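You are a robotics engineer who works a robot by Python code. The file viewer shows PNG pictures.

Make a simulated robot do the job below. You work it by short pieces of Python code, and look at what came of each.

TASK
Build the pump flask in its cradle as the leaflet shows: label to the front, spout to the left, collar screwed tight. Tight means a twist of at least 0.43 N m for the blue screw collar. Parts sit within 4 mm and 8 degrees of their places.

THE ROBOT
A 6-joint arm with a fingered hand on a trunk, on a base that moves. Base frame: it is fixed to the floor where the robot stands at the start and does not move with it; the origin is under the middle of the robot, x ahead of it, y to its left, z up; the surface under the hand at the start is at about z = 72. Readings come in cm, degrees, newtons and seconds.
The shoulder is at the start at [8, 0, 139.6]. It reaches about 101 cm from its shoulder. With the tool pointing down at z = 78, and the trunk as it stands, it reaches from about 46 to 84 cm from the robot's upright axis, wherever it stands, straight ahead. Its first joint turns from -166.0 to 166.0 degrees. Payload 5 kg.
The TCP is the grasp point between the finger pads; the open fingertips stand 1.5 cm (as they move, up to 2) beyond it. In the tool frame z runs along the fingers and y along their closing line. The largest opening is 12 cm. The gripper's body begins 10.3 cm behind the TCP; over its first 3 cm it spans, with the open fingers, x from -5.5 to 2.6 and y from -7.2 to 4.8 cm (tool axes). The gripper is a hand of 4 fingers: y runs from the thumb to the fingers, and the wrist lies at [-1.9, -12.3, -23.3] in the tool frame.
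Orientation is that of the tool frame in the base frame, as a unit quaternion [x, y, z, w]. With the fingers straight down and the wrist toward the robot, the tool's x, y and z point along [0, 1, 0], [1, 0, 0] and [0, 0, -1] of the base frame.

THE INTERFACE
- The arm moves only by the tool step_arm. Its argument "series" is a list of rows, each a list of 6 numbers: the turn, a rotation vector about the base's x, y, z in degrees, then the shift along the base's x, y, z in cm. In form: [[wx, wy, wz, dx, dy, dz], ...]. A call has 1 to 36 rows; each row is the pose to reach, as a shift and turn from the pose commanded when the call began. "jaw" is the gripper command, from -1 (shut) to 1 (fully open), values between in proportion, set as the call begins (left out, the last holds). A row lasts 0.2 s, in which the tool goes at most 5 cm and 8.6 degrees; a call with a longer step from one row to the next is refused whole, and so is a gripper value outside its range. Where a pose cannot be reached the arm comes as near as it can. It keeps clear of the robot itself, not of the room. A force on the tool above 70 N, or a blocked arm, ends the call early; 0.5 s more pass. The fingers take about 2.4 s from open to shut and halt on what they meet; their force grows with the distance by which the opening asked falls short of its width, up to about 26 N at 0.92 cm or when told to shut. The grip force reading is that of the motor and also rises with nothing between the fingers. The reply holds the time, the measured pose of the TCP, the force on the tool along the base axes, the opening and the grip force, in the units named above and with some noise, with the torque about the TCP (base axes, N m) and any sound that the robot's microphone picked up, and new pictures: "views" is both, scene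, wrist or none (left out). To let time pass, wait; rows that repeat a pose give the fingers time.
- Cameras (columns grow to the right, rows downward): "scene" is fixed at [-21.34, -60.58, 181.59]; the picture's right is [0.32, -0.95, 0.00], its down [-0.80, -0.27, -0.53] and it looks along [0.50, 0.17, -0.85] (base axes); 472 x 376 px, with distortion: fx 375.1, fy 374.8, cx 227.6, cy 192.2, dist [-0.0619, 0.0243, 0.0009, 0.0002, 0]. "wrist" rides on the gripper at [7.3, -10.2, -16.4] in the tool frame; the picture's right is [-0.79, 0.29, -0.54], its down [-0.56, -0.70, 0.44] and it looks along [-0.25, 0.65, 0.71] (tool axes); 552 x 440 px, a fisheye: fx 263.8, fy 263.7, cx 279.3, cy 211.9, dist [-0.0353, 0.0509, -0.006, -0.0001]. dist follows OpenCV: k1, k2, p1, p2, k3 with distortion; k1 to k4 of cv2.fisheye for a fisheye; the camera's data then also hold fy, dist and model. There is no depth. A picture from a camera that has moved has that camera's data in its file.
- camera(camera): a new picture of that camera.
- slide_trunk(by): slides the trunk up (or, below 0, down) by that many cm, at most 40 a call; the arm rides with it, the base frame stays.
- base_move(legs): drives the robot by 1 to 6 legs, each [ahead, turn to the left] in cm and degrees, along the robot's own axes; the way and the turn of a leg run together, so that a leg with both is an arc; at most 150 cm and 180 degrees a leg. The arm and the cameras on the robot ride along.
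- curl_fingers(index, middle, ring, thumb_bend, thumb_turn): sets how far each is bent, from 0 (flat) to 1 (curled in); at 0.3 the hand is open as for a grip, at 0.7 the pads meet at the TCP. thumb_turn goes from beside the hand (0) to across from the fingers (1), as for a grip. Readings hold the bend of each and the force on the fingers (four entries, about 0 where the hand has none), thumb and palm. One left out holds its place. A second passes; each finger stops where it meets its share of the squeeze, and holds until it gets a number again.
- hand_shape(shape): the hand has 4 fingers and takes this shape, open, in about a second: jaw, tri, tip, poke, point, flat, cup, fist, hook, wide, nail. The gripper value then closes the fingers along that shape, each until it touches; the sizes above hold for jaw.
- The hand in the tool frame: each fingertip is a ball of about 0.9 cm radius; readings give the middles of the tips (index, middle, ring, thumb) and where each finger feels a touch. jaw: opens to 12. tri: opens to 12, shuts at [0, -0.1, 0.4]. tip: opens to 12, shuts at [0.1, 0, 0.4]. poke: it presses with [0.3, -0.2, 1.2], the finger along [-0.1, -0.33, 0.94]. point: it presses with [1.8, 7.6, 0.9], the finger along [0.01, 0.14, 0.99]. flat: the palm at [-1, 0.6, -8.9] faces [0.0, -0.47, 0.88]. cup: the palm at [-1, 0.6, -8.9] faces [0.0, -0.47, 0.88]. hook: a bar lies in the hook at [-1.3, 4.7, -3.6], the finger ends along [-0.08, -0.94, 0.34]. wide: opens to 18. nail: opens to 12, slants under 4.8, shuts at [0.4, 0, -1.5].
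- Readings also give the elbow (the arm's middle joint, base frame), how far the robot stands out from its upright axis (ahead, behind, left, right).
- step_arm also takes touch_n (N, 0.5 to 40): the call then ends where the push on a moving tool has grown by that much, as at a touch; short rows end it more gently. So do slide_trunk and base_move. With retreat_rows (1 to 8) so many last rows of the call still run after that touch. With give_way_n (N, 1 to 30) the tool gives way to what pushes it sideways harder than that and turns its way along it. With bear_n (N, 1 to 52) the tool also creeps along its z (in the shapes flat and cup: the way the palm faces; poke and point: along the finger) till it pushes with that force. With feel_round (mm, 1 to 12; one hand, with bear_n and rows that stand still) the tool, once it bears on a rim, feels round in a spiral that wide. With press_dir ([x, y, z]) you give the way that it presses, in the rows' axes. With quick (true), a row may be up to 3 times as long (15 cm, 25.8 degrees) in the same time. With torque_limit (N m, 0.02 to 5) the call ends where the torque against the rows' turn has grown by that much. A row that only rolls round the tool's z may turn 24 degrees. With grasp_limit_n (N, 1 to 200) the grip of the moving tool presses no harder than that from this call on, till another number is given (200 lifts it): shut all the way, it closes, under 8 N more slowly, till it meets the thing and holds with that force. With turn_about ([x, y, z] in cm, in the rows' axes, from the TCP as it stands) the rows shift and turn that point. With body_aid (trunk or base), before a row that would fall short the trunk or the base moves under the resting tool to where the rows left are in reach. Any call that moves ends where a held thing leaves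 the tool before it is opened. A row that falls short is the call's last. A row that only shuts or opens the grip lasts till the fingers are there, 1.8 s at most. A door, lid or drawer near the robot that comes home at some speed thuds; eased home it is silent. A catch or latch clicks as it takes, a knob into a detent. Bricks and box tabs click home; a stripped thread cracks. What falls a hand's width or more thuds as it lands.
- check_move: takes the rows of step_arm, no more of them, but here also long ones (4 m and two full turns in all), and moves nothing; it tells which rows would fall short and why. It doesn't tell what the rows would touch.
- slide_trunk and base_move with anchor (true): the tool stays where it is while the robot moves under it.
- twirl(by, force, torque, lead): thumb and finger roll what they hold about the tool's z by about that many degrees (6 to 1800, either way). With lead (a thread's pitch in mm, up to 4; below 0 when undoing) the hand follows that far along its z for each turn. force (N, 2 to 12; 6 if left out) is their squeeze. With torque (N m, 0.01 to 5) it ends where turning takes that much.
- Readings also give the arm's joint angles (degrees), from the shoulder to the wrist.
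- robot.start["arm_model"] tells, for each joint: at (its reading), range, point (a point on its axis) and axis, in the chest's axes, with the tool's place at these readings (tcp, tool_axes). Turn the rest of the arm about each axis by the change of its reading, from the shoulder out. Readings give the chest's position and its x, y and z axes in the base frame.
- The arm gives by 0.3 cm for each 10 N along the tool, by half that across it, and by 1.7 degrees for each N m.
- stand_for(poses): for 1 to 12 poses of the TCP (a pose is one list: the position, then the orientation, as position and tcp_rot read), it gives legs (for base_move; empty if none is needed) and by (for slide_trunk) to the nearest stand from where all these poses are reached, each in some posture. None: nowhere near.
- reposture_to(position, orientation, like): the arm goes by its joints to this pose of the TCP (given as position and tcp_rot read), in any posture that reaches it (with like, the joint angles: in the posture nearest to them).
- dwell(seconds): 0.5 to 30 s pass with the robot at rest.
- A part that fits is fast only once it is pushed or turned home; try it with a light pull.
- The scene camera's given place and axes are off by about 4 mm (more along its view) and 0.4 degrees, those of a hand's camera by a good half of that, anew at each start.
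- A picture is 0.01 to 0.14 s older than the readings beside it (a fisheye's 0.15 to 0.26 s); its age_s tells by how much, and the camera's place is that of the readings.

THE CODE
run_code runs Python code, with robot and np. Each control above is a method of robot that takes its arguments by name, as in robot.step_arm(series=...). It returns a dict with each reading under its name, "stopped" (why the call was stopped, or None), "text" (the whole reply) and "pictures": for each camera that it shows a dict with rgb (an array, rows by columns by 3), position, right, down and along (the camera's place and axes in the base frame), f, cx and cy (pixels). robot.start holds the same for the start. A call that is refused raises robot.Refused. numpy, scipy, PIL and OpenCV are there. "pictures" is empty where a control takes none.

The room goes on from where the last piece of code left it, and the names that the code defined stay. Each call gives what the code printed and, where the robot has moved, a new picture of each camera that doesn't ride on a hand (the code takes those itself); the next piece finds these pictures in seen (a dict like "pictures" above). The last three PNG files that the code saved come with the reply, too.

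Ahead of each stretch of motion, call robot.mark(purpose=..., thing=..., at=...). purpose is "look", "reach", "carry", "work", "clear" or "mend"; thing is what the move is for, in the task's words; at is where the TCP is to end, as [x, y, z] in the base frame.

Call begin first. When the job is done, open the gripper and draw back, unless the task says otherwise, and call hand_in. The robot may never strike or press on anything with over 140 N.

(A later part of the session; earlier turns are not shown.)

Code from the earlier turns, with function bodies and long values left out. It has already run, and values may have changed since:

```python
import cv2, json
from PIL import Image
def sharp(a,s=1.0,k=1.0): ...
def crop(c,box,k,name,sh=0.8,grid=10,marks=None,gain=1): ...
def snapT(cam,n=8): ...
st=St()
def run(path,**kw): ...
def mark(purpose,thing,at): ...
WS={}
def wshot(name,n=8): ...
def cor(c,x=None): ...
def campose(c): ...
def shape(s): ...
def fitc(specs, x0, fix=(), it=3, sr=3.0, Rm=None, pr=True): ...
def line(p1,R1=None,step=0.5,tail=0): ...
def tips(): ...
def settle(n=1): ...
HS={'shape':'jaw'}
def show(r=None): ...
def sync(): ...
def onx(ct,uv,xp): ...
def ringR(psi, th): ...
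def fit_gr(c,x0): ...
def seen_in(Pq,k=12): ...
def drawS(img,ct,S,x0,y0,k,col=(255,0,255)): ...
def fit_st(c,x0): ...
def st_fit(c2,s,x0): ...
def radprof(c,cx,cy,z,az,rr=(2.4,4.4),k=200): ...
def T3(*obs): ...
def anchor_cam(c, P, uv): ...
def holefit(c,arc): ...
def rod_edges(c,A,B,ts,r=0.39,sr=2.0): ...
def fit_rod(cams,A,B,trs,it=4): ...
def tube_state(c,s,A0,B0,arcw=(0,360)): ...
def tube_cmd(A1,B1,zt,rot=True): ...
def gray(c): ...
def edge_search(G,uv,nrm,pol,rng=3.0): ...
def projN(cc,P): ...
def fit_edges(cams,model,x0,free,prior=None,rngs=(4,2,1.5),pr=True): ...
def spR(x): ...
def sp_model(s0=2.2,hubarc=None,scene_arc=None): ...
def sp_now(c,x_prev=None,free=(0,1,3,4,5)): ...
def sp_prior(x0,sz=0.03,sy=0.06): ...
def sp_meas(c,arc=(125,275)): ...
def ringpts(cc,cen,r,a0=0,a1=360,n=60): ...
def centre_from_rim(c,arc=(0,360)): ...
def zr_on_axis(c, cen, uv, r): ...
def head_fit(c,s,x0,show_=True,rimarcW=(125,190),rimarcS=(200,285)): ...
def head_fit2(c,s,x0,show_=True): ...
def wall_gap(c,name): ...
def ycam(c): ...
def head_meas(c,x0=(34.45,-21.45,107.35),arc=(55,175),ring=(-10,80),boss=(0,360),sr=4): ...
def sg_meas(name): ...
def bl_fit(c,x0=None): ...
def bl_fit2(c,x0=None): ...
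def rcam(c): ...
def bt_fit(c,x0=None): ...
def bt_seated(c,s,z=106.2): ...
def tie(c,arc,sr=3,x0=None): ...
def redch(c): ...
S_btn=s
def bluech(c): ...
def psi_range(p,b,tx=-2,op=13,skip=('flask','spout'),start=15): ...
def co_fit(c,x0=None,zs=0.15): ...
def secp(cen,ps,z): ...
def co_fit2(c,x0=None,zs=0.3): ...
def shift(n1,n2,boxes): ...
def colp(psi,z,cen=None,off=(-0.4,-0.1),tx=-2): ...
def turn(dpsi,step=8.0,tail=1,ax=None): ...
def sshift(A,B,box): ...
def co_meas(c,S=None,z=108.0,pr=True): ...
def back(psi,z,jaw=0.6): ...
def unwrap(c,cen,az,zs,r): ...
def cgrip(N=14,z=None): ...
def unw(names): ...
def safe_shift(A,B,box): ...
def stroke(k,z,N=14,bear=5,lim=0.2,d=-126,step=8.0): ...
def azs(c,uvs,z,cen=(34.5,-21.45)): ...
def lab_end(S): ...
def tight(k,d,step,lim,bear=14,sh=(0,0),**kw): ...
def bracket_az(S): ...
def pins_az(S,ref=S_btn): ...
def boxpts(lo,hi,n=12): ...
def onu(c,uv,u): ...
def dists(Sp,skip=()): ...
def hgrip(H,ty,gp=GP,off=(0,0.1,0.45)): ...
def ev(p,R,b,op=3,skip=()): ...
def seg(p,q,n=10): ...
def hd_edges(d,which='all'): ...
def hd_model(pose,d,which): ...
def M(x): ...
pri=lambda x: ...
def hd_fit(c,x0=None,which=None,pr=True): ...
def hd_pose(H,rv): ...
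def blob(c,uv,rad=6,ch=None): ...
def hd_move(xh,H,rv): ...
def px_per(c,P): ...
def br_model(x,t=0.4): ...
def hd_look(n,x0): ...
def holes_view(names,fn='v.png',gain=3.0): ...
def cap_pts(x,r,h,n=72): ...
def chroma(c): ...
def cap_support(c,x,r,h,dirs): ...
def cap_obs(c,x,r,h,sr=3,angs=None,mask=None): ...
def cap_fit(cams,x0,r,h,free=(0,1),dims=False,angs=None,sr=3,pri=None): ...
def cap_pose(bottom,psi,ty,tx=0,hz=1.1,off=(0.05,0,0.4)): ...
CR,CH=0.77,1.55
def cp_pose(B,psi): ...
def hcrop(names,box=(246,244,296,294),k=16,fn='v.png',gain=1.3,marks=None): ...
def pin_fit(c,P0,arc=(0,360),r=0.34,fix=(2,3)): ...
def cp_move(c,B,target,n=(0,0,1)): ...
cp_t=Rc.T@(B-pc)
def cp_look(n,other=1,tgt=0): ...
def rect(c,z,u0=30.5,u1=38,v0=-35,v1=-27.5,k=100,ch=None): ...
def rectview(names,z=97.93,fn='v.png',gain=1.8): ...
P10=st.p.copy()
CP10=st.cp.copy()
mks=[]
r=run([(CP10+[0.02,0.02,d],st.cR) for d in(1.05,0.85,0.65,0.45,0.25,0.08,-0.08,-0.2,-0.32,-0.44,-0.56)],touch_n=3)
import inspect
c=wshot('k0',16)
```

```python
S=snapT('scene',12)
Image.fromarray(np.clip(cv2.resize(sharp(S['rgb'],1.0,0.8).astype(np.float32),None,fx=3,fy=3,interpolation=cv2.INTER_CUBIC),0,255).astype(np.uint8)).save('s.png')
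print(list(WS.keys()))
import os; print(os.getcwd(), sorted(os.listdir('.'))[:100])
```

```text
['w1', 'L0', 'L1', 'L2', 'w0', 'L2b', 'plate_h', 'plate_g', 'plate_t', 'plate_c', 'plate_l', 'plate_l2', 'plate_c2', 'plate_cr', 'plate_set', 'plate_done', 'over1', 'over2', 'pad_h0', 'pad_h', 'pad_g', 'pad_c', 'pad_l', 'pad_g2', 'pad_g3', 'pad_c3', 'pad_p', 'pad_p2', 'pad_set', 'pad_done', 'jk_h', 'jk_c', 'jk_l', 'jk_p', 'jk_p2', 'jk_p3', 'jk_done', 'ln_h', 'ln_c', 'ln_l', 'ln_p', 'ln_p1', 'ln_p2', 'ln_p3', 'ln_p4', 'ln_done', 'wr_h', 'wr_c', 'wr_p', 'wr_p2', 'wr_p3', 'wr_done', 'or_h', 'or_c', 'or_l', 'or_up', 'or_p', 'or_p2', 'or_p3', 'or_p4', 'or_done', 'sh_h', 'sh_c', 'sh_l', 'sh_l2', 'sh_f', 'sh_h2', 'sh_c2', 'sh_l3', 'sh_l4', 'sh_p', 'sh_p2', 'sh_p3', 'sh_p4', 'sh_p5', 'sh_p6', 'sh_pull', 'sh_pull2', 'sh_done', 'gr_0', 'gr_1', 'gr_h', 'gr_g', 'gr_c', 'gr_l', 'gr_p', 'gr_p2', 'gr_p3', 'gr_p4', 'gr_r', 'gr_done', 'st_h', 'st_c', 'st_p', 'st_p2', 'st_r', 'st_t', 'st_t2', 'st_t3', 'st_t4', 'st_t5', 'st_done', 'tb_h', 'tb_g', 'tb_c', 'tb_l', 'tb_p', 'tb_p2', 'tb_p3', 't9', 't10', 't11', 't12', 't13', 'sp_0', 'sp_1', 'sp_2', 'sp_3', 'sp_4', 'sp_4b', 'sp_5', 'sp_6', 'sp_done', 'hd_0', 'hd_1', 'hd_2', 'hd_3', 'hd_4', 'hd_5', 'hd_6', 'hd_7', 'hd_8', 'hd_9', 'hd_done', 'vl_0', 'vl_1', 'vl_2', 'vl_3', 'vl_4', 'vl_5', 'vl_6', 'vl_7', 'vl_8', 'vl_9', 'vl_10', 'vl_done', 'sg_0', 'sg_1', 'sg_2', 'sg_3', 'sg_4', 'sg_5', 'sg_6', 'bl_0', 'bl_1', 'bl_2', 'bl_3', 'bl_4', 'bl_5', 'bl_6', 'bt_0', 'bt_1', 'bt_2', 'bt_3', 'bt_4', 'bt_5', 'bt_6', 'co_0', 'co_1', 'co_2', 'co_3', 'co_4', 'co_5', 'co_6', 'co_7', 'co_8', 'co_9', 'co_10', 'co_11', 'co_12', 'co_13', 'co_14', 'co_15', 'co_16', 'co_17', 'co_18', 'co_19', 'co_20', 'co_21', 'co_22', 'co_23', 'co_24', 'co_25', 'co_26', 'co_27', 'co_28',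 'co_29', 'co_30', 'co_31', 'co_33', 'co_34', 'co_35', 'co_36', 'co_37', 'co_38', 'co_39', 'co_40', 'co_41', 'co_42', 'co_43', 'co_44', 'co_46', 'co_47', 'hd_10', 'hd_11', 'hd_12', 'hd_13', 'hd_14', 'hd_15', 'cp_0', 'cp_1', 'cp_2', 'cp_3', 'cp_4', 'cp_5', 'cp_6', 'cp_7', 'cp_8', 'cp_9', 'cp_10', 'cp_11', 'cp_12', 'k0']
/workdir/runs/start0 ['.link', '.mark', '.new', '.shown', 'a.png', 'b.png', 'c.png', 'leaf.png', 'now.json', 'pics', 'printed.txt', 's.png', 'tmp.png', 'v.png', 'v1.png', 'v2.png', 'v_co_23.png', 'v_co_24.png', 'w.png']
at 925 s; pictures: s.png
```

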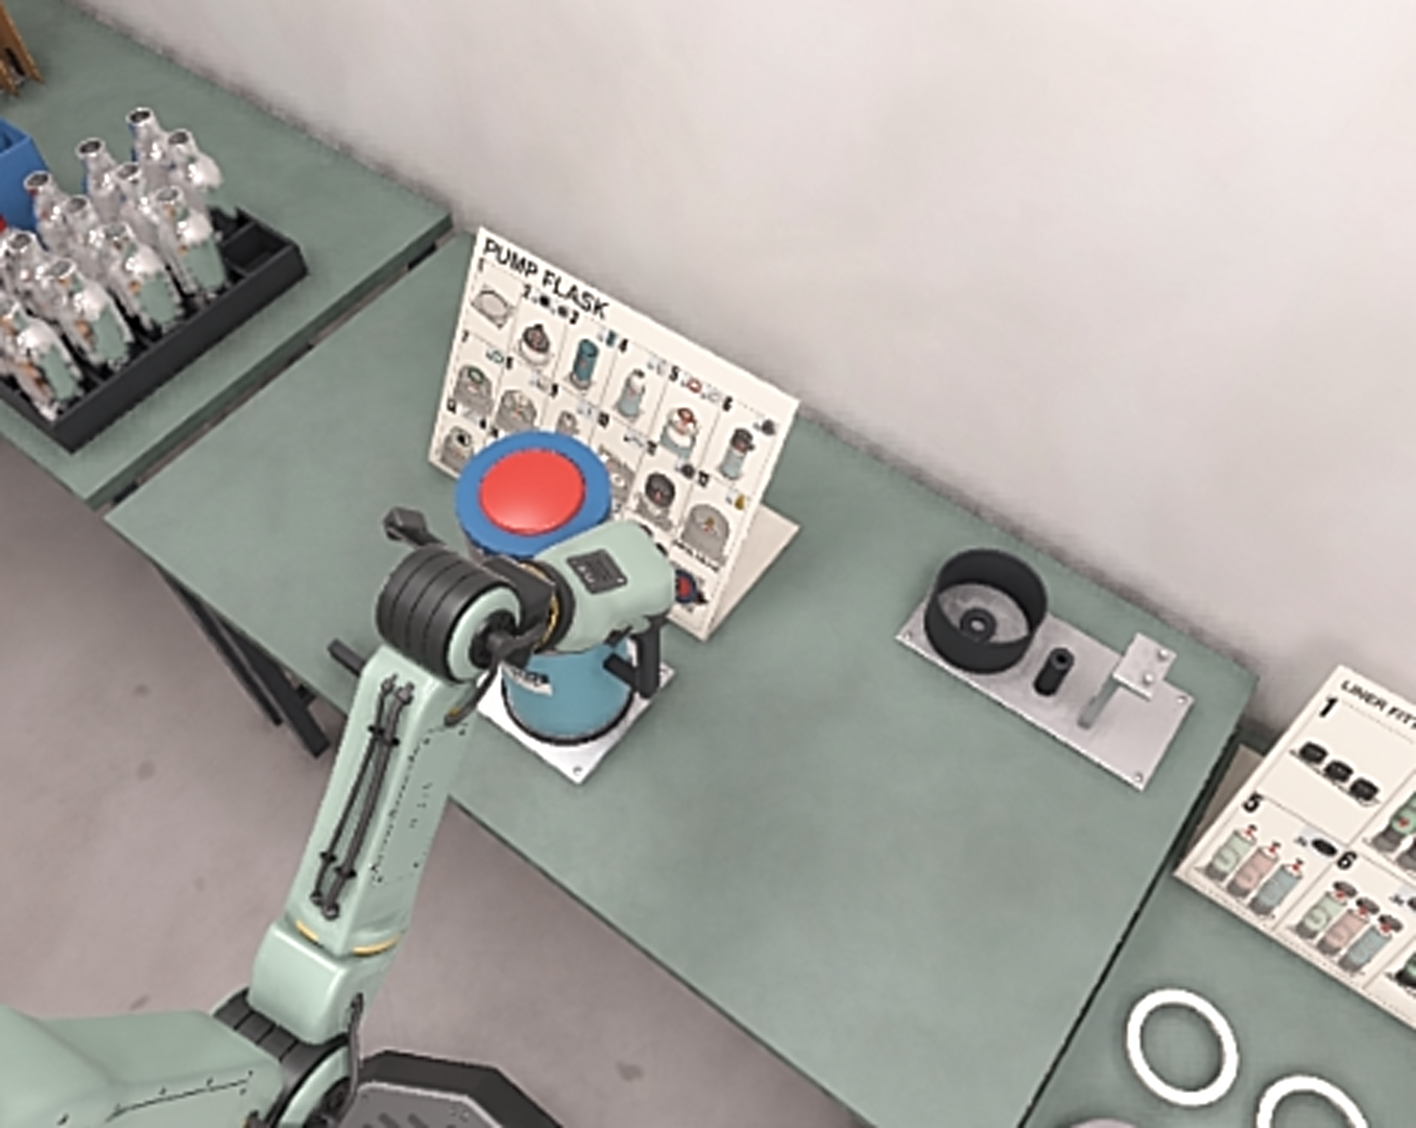

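View /workdir/runs/start0/leaf.png

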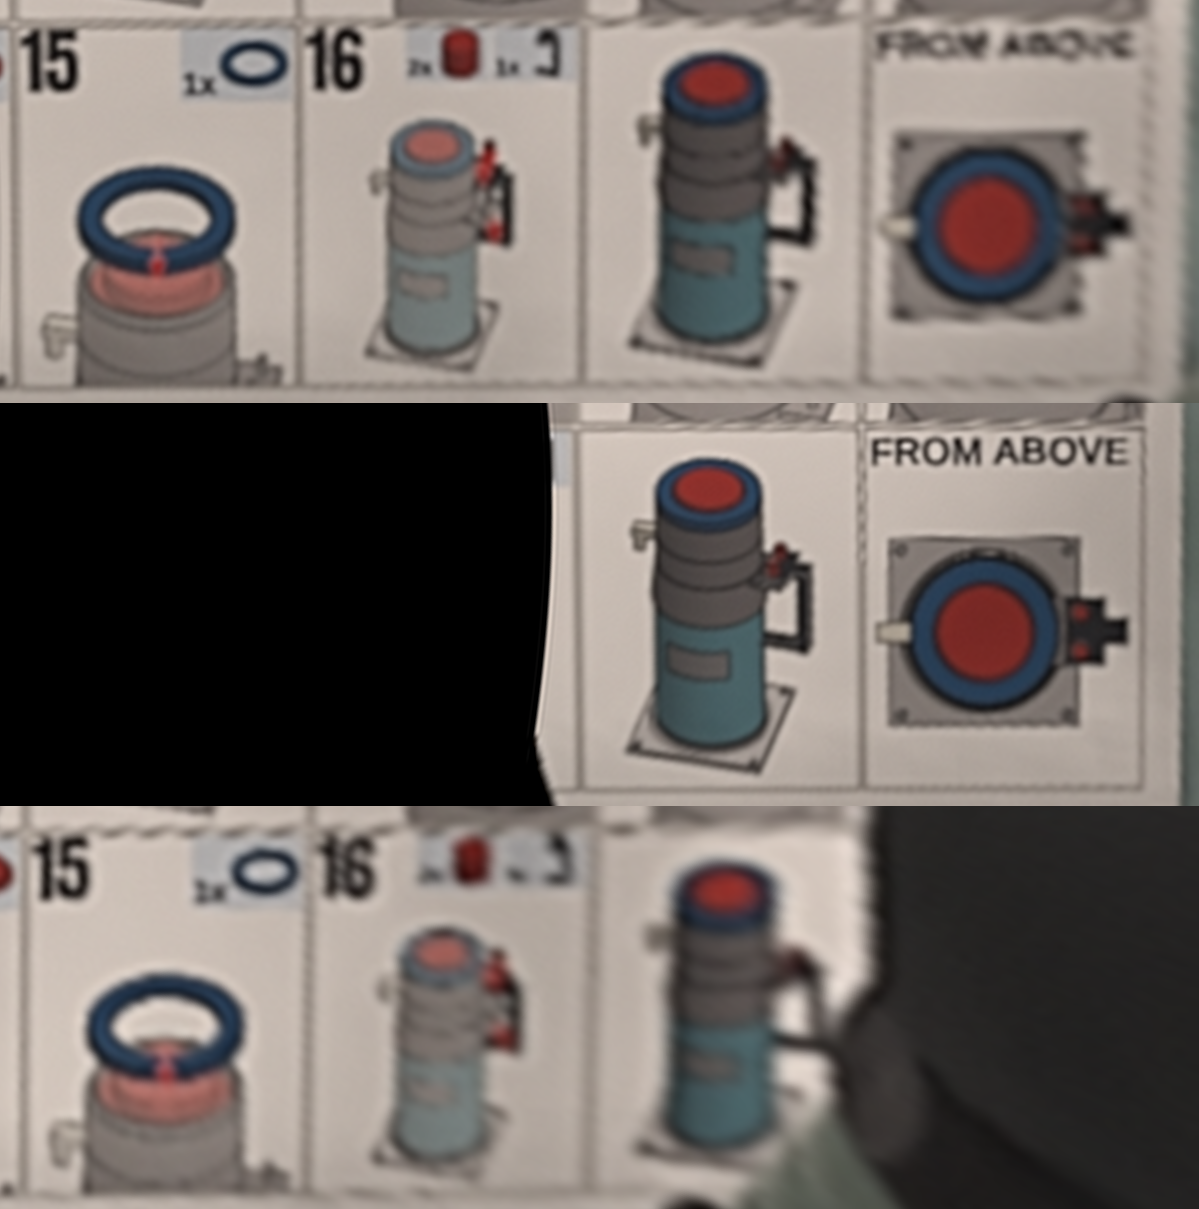

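```python
def big(c,k=2,g=1.0): return np.clip(cv2.resize(sharp(c['rgb'],1.0,0.8).astype(np.float32),None,fx=k,fy=k,interpolation=cv2.INTER_CUBIC)*g,0,255).astype(np.uint8)
Image.fromarray(big(robot.start['pictures']['scene'],3)).save('a.png')
Image.fromarray(big(WS['L1'],2.5)).save('b.png')
Image.fromarray(big(WS['cp_0'],2.5)).save('c.png')
```

```text
at 925 s; pictures: a.png, b.png, c.png
```

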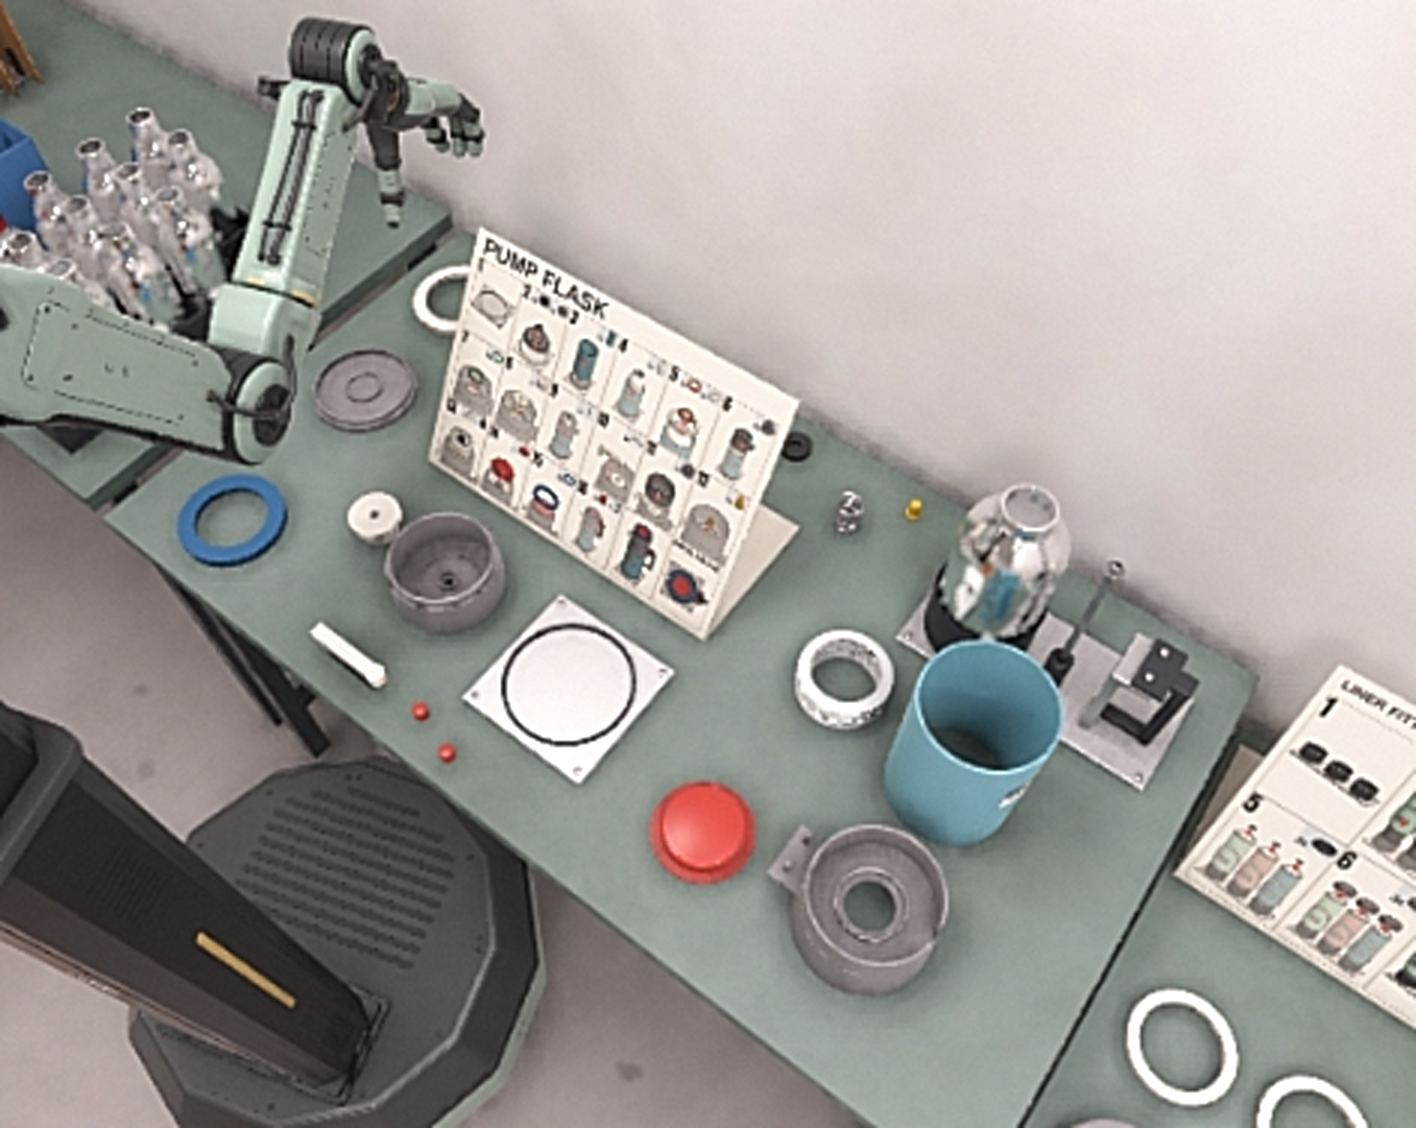

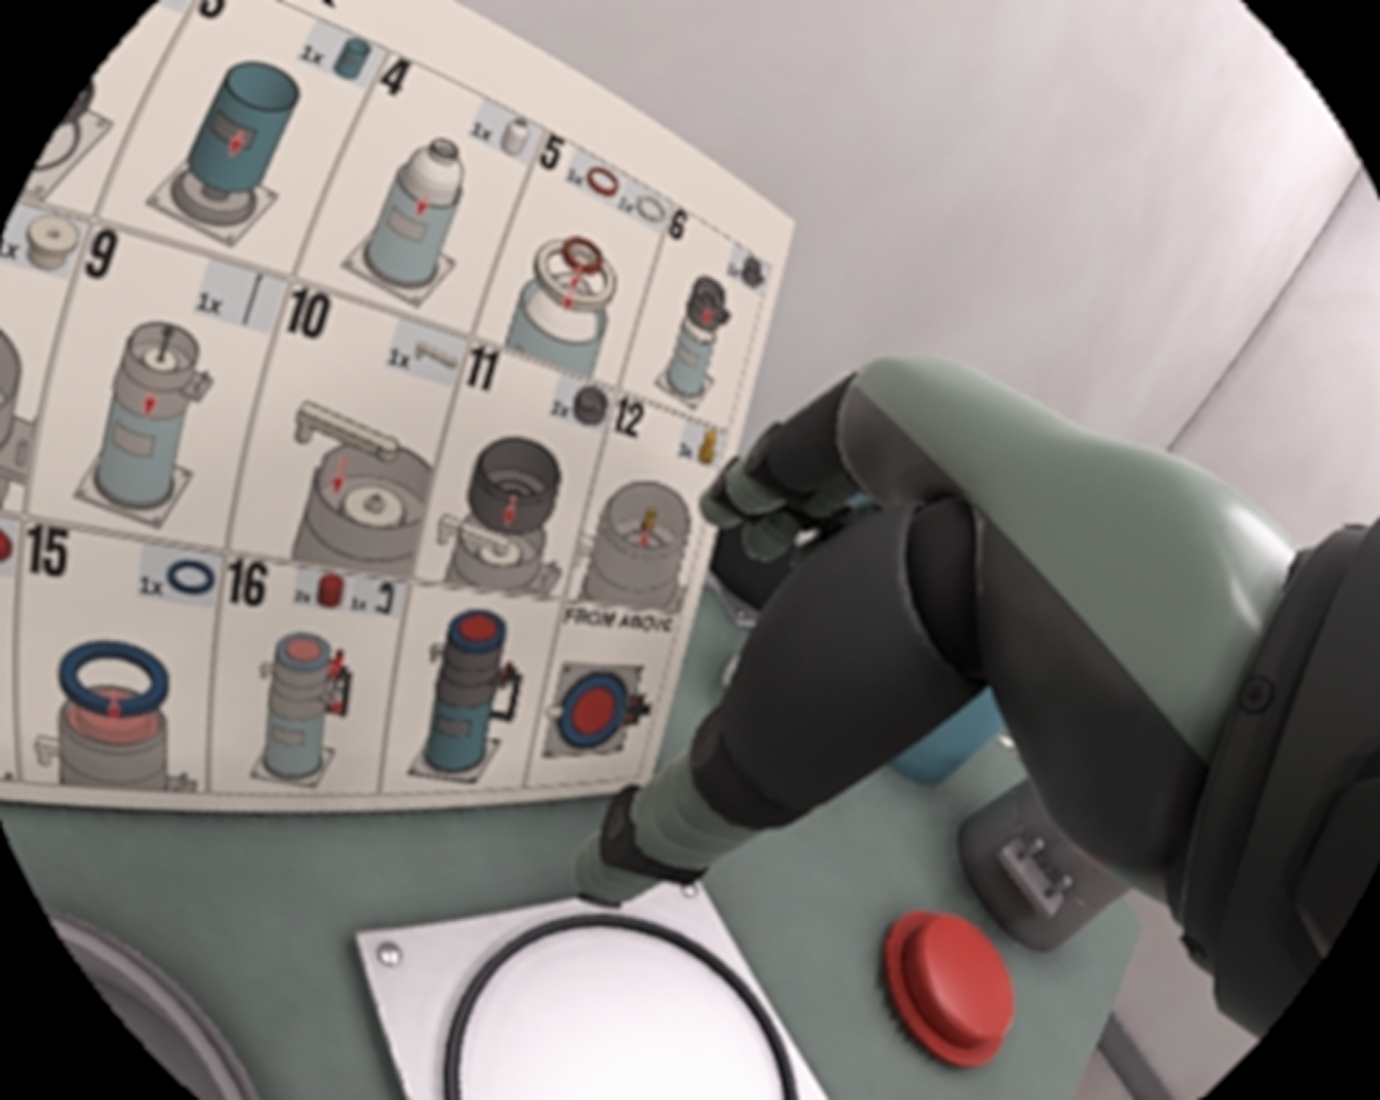

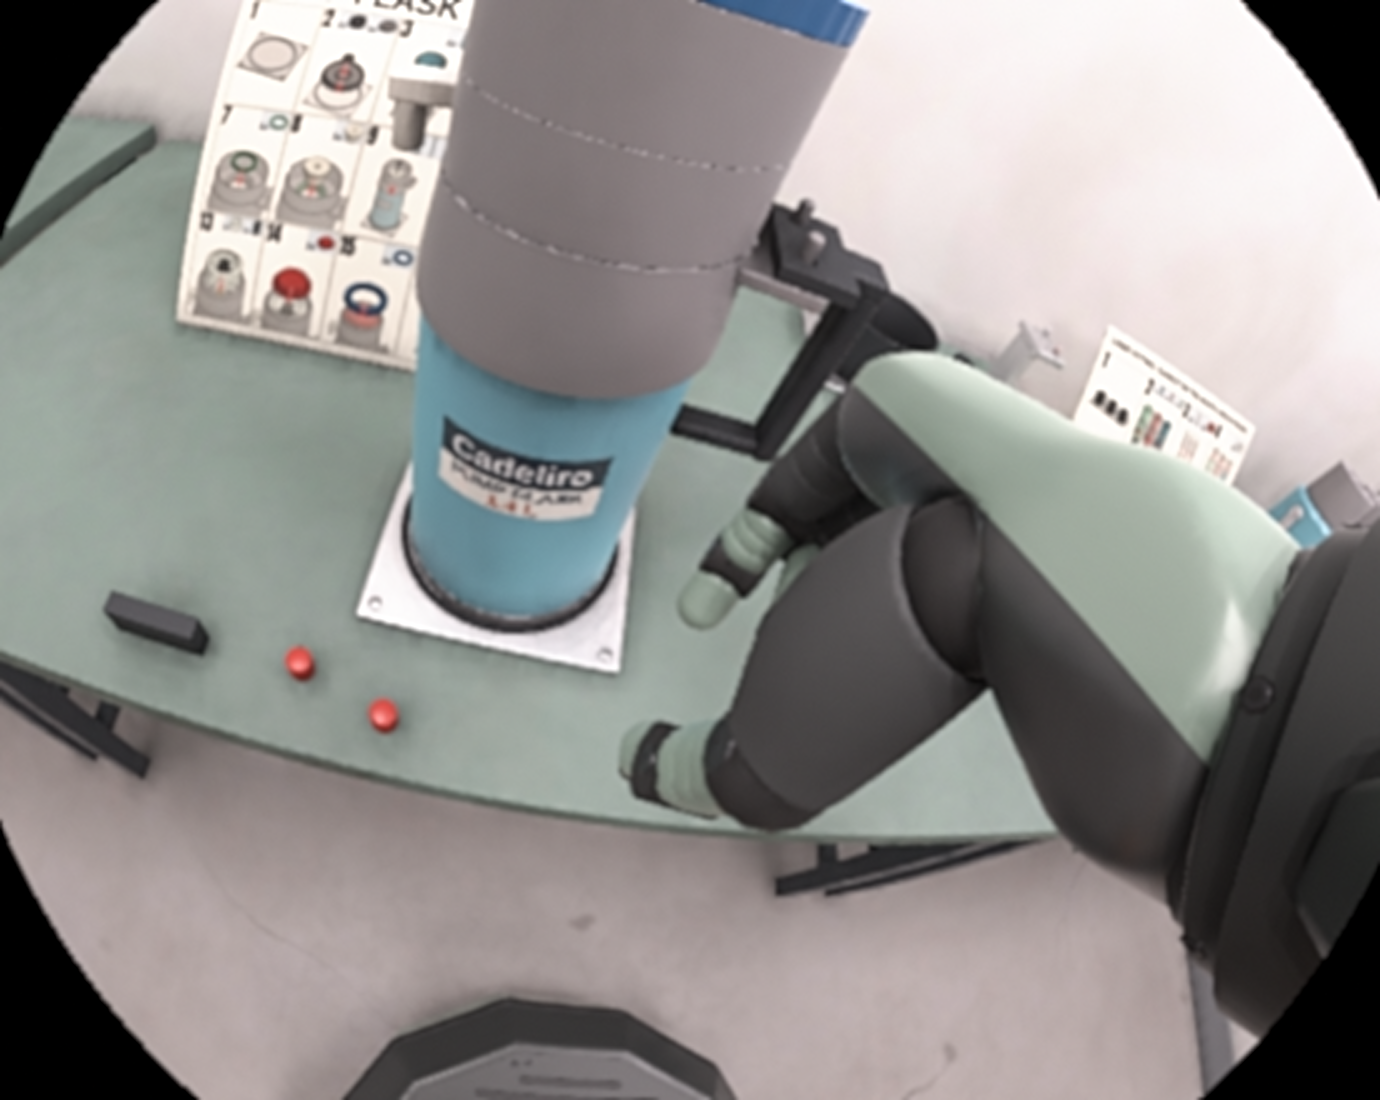

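```python
tgt=st.cp+[0,0,2.5]
mark('work','red cap',tgt)
run([(st.cp.copy(),st.cR)],jaw=-0.7)
tips()
run(line(tgt,step=0.7,tail=1))
tips()
c=wshot('k1',16)
hcrop(['k0','k1'],box=(226,244,296,314),k=10,gain=1.6)
```

```text
t926.2 p [ 32.65 -29.98  99.5 ] psi -17.7 z [0.122, 0.143, -0.982] F [ 0.19 -0.57  0.3 ] M [ 0.    0.03 -0.01] w 1.87 g 0.2 ff [0.1, 0.1, 0.1, 0.1, 0.2, 0.0] stop: None | []
tips tool [[0.23, 1.84, 0.53], [-1.13, -0.49, -6.07], [-3.33, -0.69, -7.06], [0.0, -2.01, 0.32]]
tips world [[34.55, -30.3, 99.09], [31.15, -31.8, 105.17], [30.2, -33.96, 105.75], [30.8, -29.37, 98.97]]
t927.4 p [ 32.69 -30.11 101.9 ] psi -17.7 z [0.122, 0.143, -0.982] F [0.13 0.25 0.2 ] M [-0.03  0.01  0.  ] w 1.87 g 0.2 ff [0.0, 0.1, 0.1, 0.0, 0.0, 0.0] stop: None | []
tips tool [[0.23, 1.84, 0.53], [-1.07, -0.48, -5.6], [-3.25, -0.77, -6.51], [0.0, -2.01, 0.32]]
tips world [[34.58, -30.34, 101.56], [31.25, -31.72, 107.19], [30.24, -33.82, 107.69], [30.83, -29.41, 101.45]]
at 927 s; pictures: scene, v.png
```

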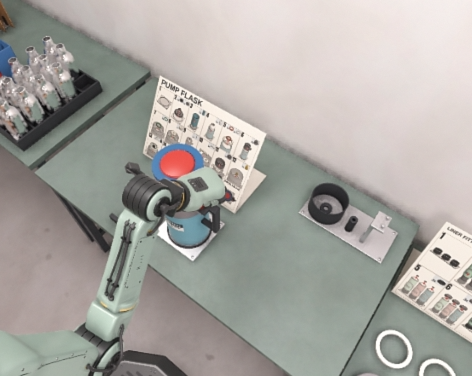

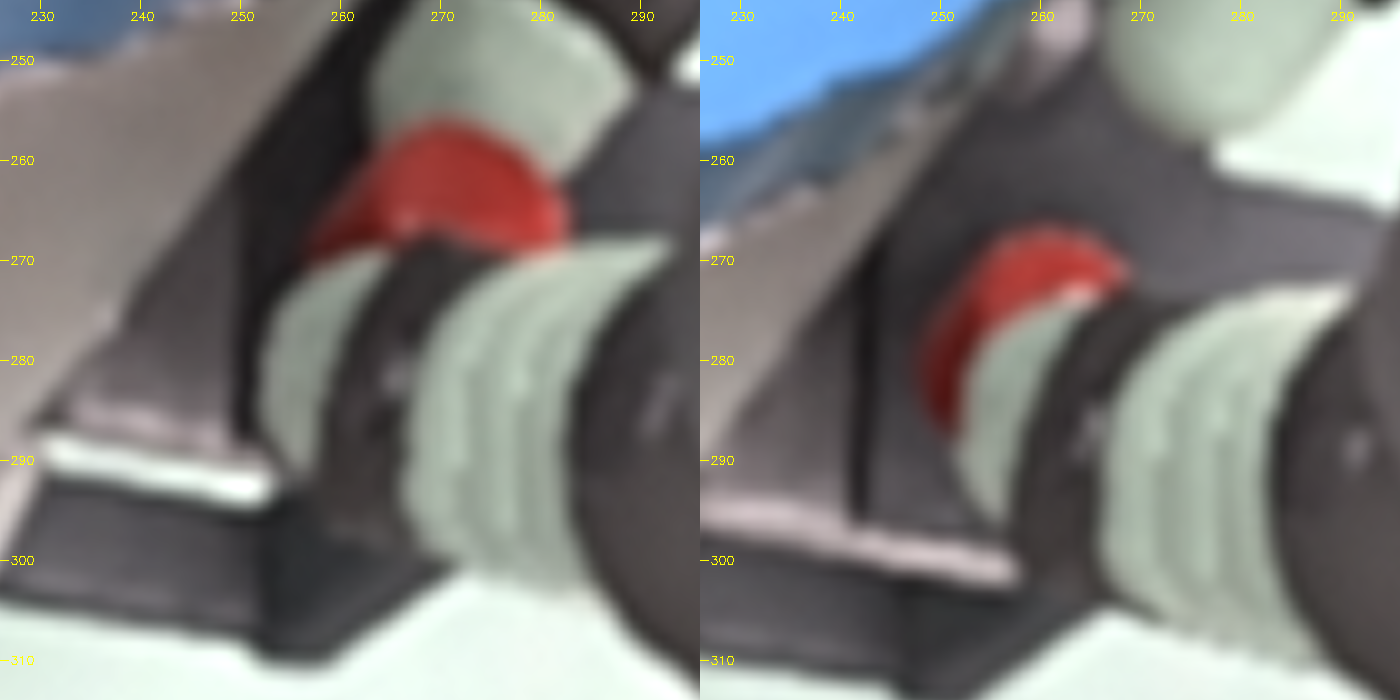

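```python
r=shape('poke'); HS['shape']='poke'
print(HS.keys())
tips()
c=wshot('k2',16)
hcrop(['k1','k2'],box=(226,244,296,314),k=10,gain=1.6)
```

```text
>>> 929.0 ['heard: pop, pop']
t929.0 p [ 32.62 -30.43 104.45] psi -18.4 z [0.15, 0.17, -0.974] F [-1.36 -0.65  9.9 ] M [-0.12  0.28  0.1 ] w 0.01 g 0.0 ff [0.0, 0.1, 0.0, 0.0, 0.0, 0.0] stop: None | ['heard: pop, pop']
[[0.34, 0.81, 0.66], [-1.23, -0.39, -5.01], [-3.31, -0.86, -6.12], [1.55, 0.62, -5.18]] [0.67, 0.9, 0.93, 1.0, 0.9]
dict_keys(['shape'])
tips tool [[0.34, 0.81, 0.66], [-1.23, -0.39, -5.01], [-3.31, -0.86, -6.12], [1.55, 0.62, -5.18]]
tips world [[33.42, -30.22, 103.46], [31.03, -32.26, 108.58], [29.82, -34.24, 109.21], [32.77, -30.0, 109.39]]
at 929 s; pictures: scene, v.png
```

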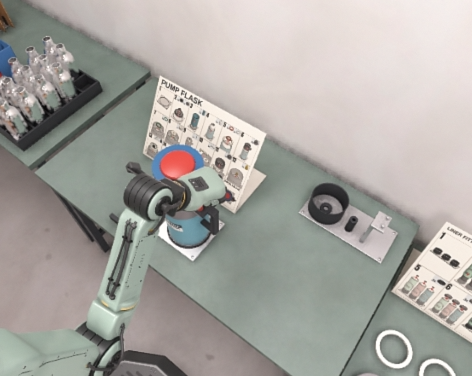

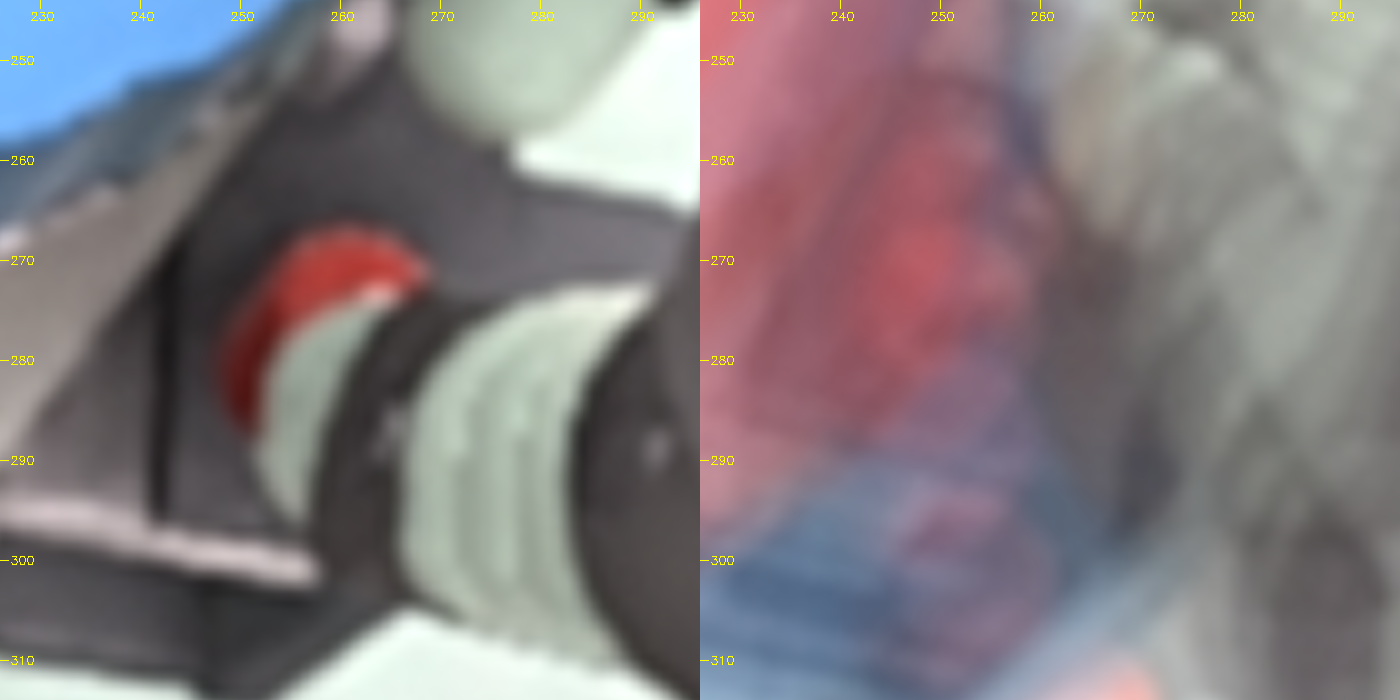

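```python
print(r['text'])
cw=robot.camera(camera='wrist'); print(cw['text'] if 'text' in cw else cw.keys())
c=wshot('k3',8)
S=snapT('scene',8)
Image.fromarray(big(S,3)).save('s.png')
Image.fromarray(big(c,2.5)).save('w.png')
Image.fromarray(big(WS['k2'],2.5)).save('v.png')
```

```text
clock: 929.0
position: [21.62, -39.02, 104.45]
tcp_rot: [0.885, 0.452, 0.114, -0.007]
ft_force: [-1.5, -0.2, 9.9]
ft_torque: [-0.03, 0.3, 0.1]
gripper_width: 0.01
gripper_force: 0.0
shape: poke
bend: [0.67, 0.9, 0.93, 1.0, 0.9]
finger forces: [0.0, 0.1, 0.0, 0.0, 0.0, 0.0]
fingertips: [[0.34, 0.81, 0.66], [-1.23, -0.39, -5.01], [-3.31, -0.86, -6.12], [1.55, 0.62, -5.18]]
joint angles: [-8.3, 11.4, 0.0, 128.2, -8.4, -96.8, 25.2]
elbow: [-17.95, -31.38, 102.07]
trunk travel left (down, up): [-68.9, 15.1]
robot x, y, heading: [-37.0, -26.97, -19.1]
stands out: [64.2, 29.6, 33.8, 33.8]
chest position: [-37.69, -26.67, 141.07]
chest axes: [[0.9468, -0.3217, 0.0049], [0.3217, 0.9468, 0.0016], [-0.0052, 0.0001, 1.0]]
heard: pop, pop
stops so far: 1
taken
at 930 s; pictures: s.png, w.png, v.png
```

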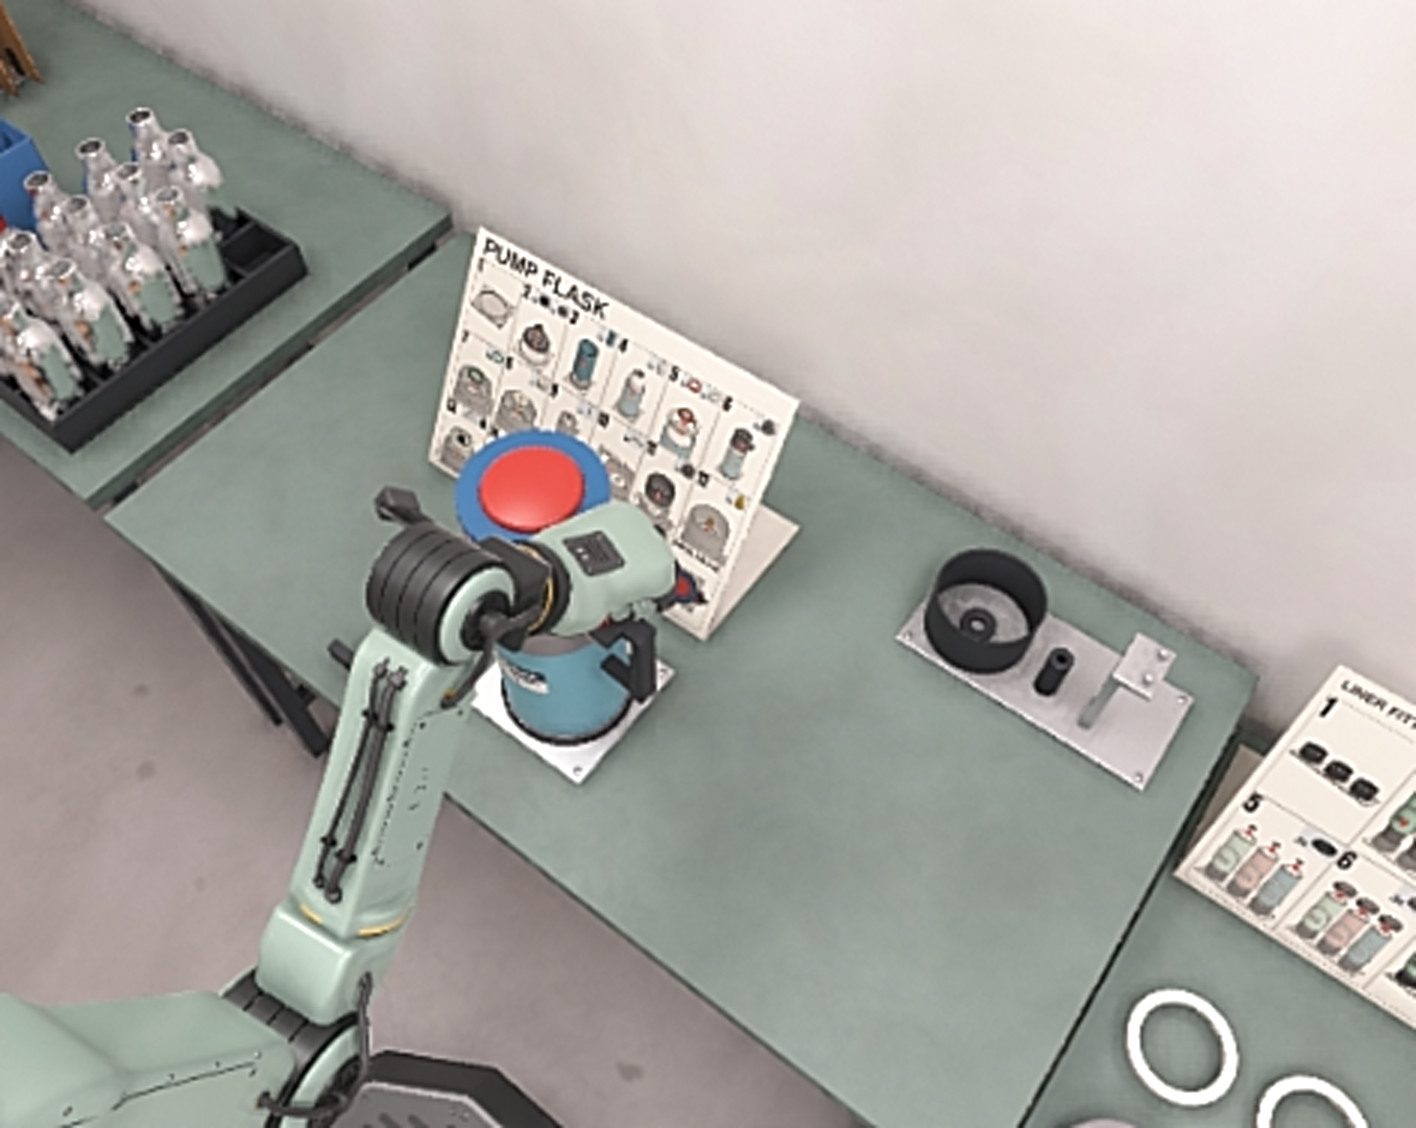

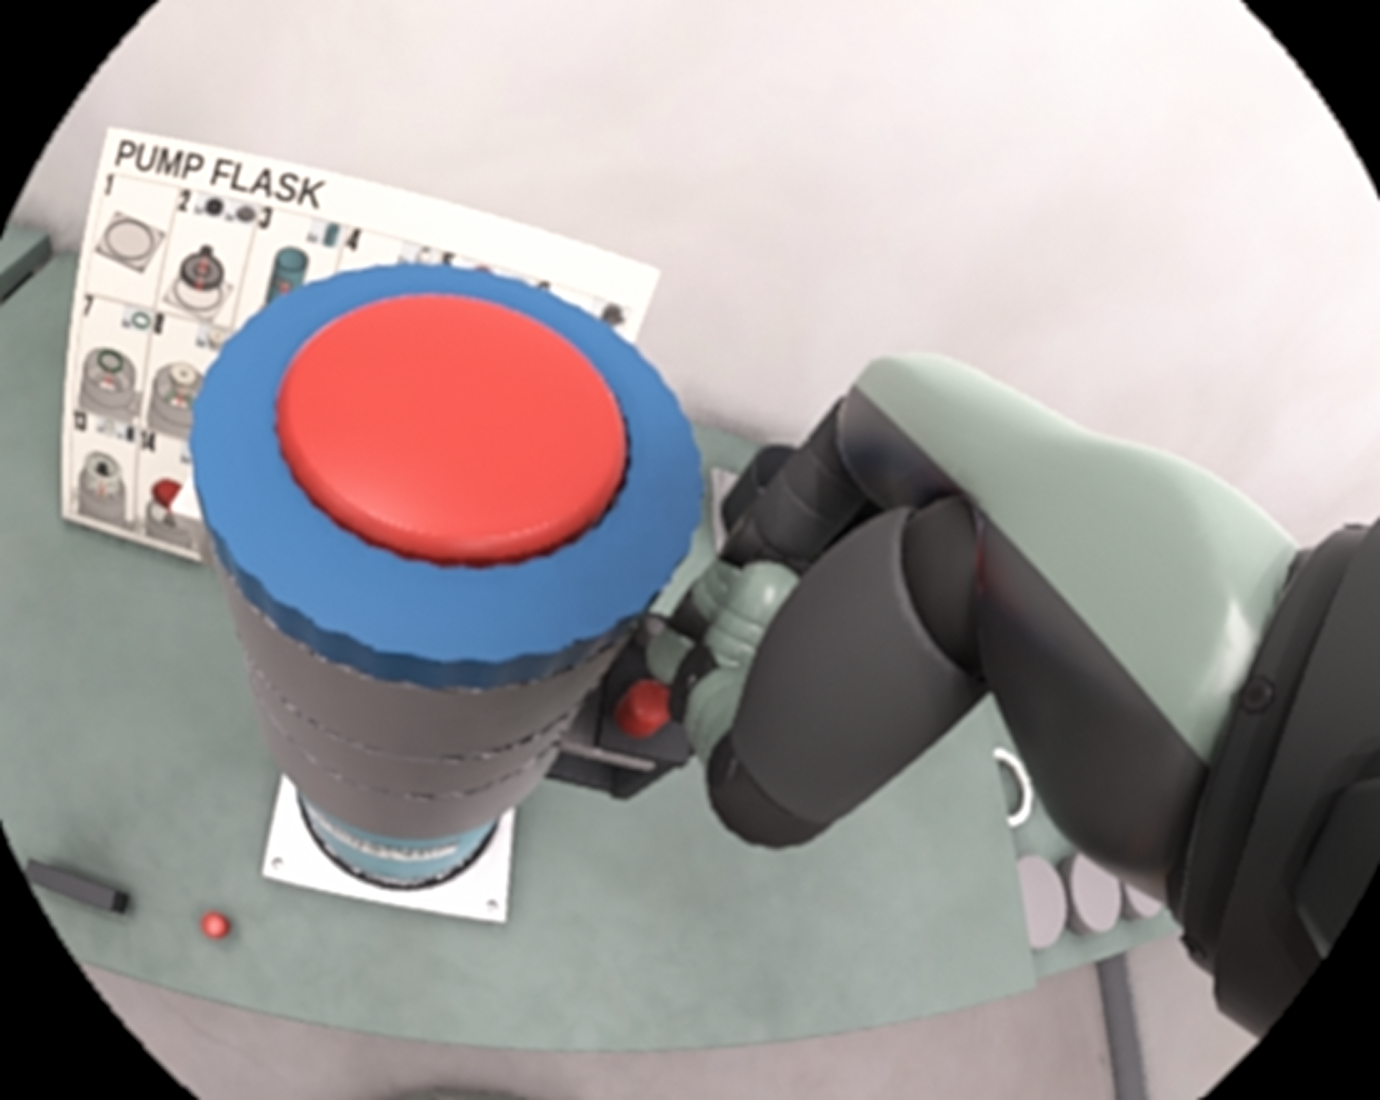

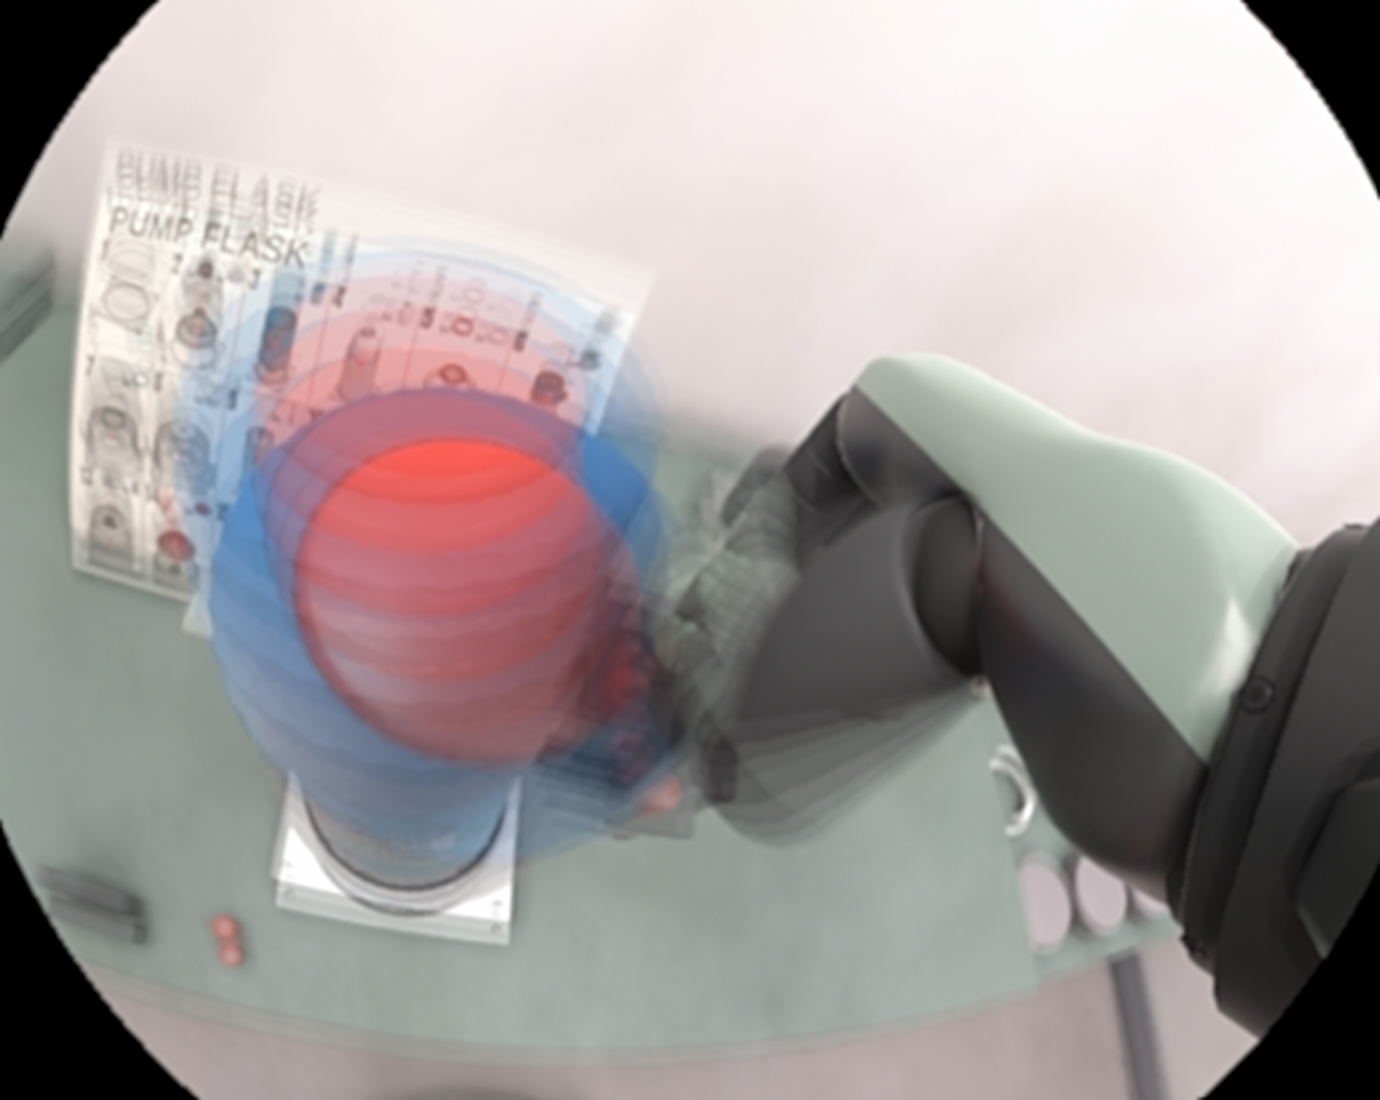

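```python
r=settle(2); show(); print(r['text'])
c=wshot('k4',16)
S2=snapT('scene',16)
Image.fromarray(big(c,2.5)).save('w.png')
ims=[crop(x,(140,135,235,270),7,None,sh=0.8,grid=10) for x in (S_btn,S2)]
Image.fromarray(np.hstack(ims)).save('v.png')
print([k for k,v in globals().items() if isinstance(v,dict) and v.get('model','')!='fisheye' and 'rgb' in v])
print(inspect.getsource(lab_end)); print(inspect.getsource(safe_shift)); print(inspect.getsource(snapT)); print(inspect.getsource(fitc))
```

```text
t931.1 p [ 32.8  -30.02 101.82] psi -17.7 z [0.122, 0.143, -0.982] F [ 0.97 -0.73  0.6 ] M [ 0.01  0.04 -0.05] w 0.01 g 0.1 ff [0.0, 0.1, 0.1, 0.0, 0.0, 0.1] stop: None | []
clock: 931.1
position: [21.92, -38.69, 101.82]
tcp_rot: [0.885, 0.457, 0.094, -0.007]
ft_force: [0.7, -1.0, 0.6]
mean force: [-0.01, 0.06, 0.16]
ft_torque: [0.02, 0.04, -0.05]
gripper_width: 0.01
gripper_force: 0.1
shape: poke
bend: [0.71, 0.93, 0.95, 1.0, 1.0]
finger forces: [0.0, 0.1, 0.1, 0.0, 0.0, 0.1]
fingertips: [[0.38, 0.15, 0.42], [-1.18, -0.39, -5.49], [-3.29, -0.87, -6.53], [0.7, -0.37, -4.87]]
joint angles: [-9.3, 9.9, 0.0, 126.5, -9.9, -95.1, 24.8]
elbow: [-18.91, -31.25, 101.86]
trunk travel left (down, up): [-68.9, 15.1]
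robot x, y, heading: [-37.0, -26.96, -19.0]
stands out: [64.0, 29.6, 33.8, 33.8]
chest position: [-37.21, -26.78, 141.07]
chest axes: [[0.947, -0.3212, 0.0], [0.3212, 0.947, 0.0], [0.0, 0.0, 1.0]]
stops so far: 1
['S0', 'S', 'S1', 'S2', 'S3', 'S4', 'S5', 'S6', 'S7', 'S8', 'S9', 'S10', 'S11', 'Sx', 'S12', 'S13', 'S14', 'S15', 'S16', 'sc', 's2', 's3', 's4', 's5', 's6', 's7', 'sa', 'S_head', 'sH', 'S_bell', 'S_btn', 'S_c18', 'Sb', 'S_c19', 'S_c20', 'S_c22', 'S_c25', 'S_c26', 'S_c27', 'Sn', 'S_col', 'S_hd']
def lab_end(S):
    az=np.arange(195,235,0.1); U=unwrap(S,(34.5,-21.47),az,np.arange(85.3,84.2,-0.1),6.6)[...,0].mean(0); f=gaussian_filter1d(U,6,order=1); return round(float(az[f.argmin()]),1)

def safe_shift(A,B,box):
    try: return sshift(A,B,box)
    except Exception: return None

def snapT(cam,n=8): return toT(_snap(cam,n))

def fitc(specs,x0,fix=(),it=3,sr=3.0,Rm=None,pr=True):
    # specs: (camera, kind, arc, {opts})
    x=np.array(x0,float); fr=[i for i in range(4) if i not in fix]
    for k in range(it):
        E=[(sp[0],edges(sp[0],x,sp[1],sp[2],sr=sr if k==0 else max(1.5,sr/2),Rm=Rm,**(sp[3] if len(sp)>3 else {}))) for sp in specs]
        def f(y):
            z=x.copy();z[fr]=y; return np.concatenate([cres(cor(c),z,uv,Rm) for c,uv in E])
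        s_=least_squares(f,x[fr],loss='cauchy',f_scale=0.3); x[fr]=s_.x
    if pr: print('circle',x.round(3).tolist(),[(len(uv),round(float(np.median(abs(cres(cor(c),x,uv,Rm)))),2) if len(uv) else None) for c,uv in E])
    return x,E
at 931 s; pictures: scene, w.png, v.png
```

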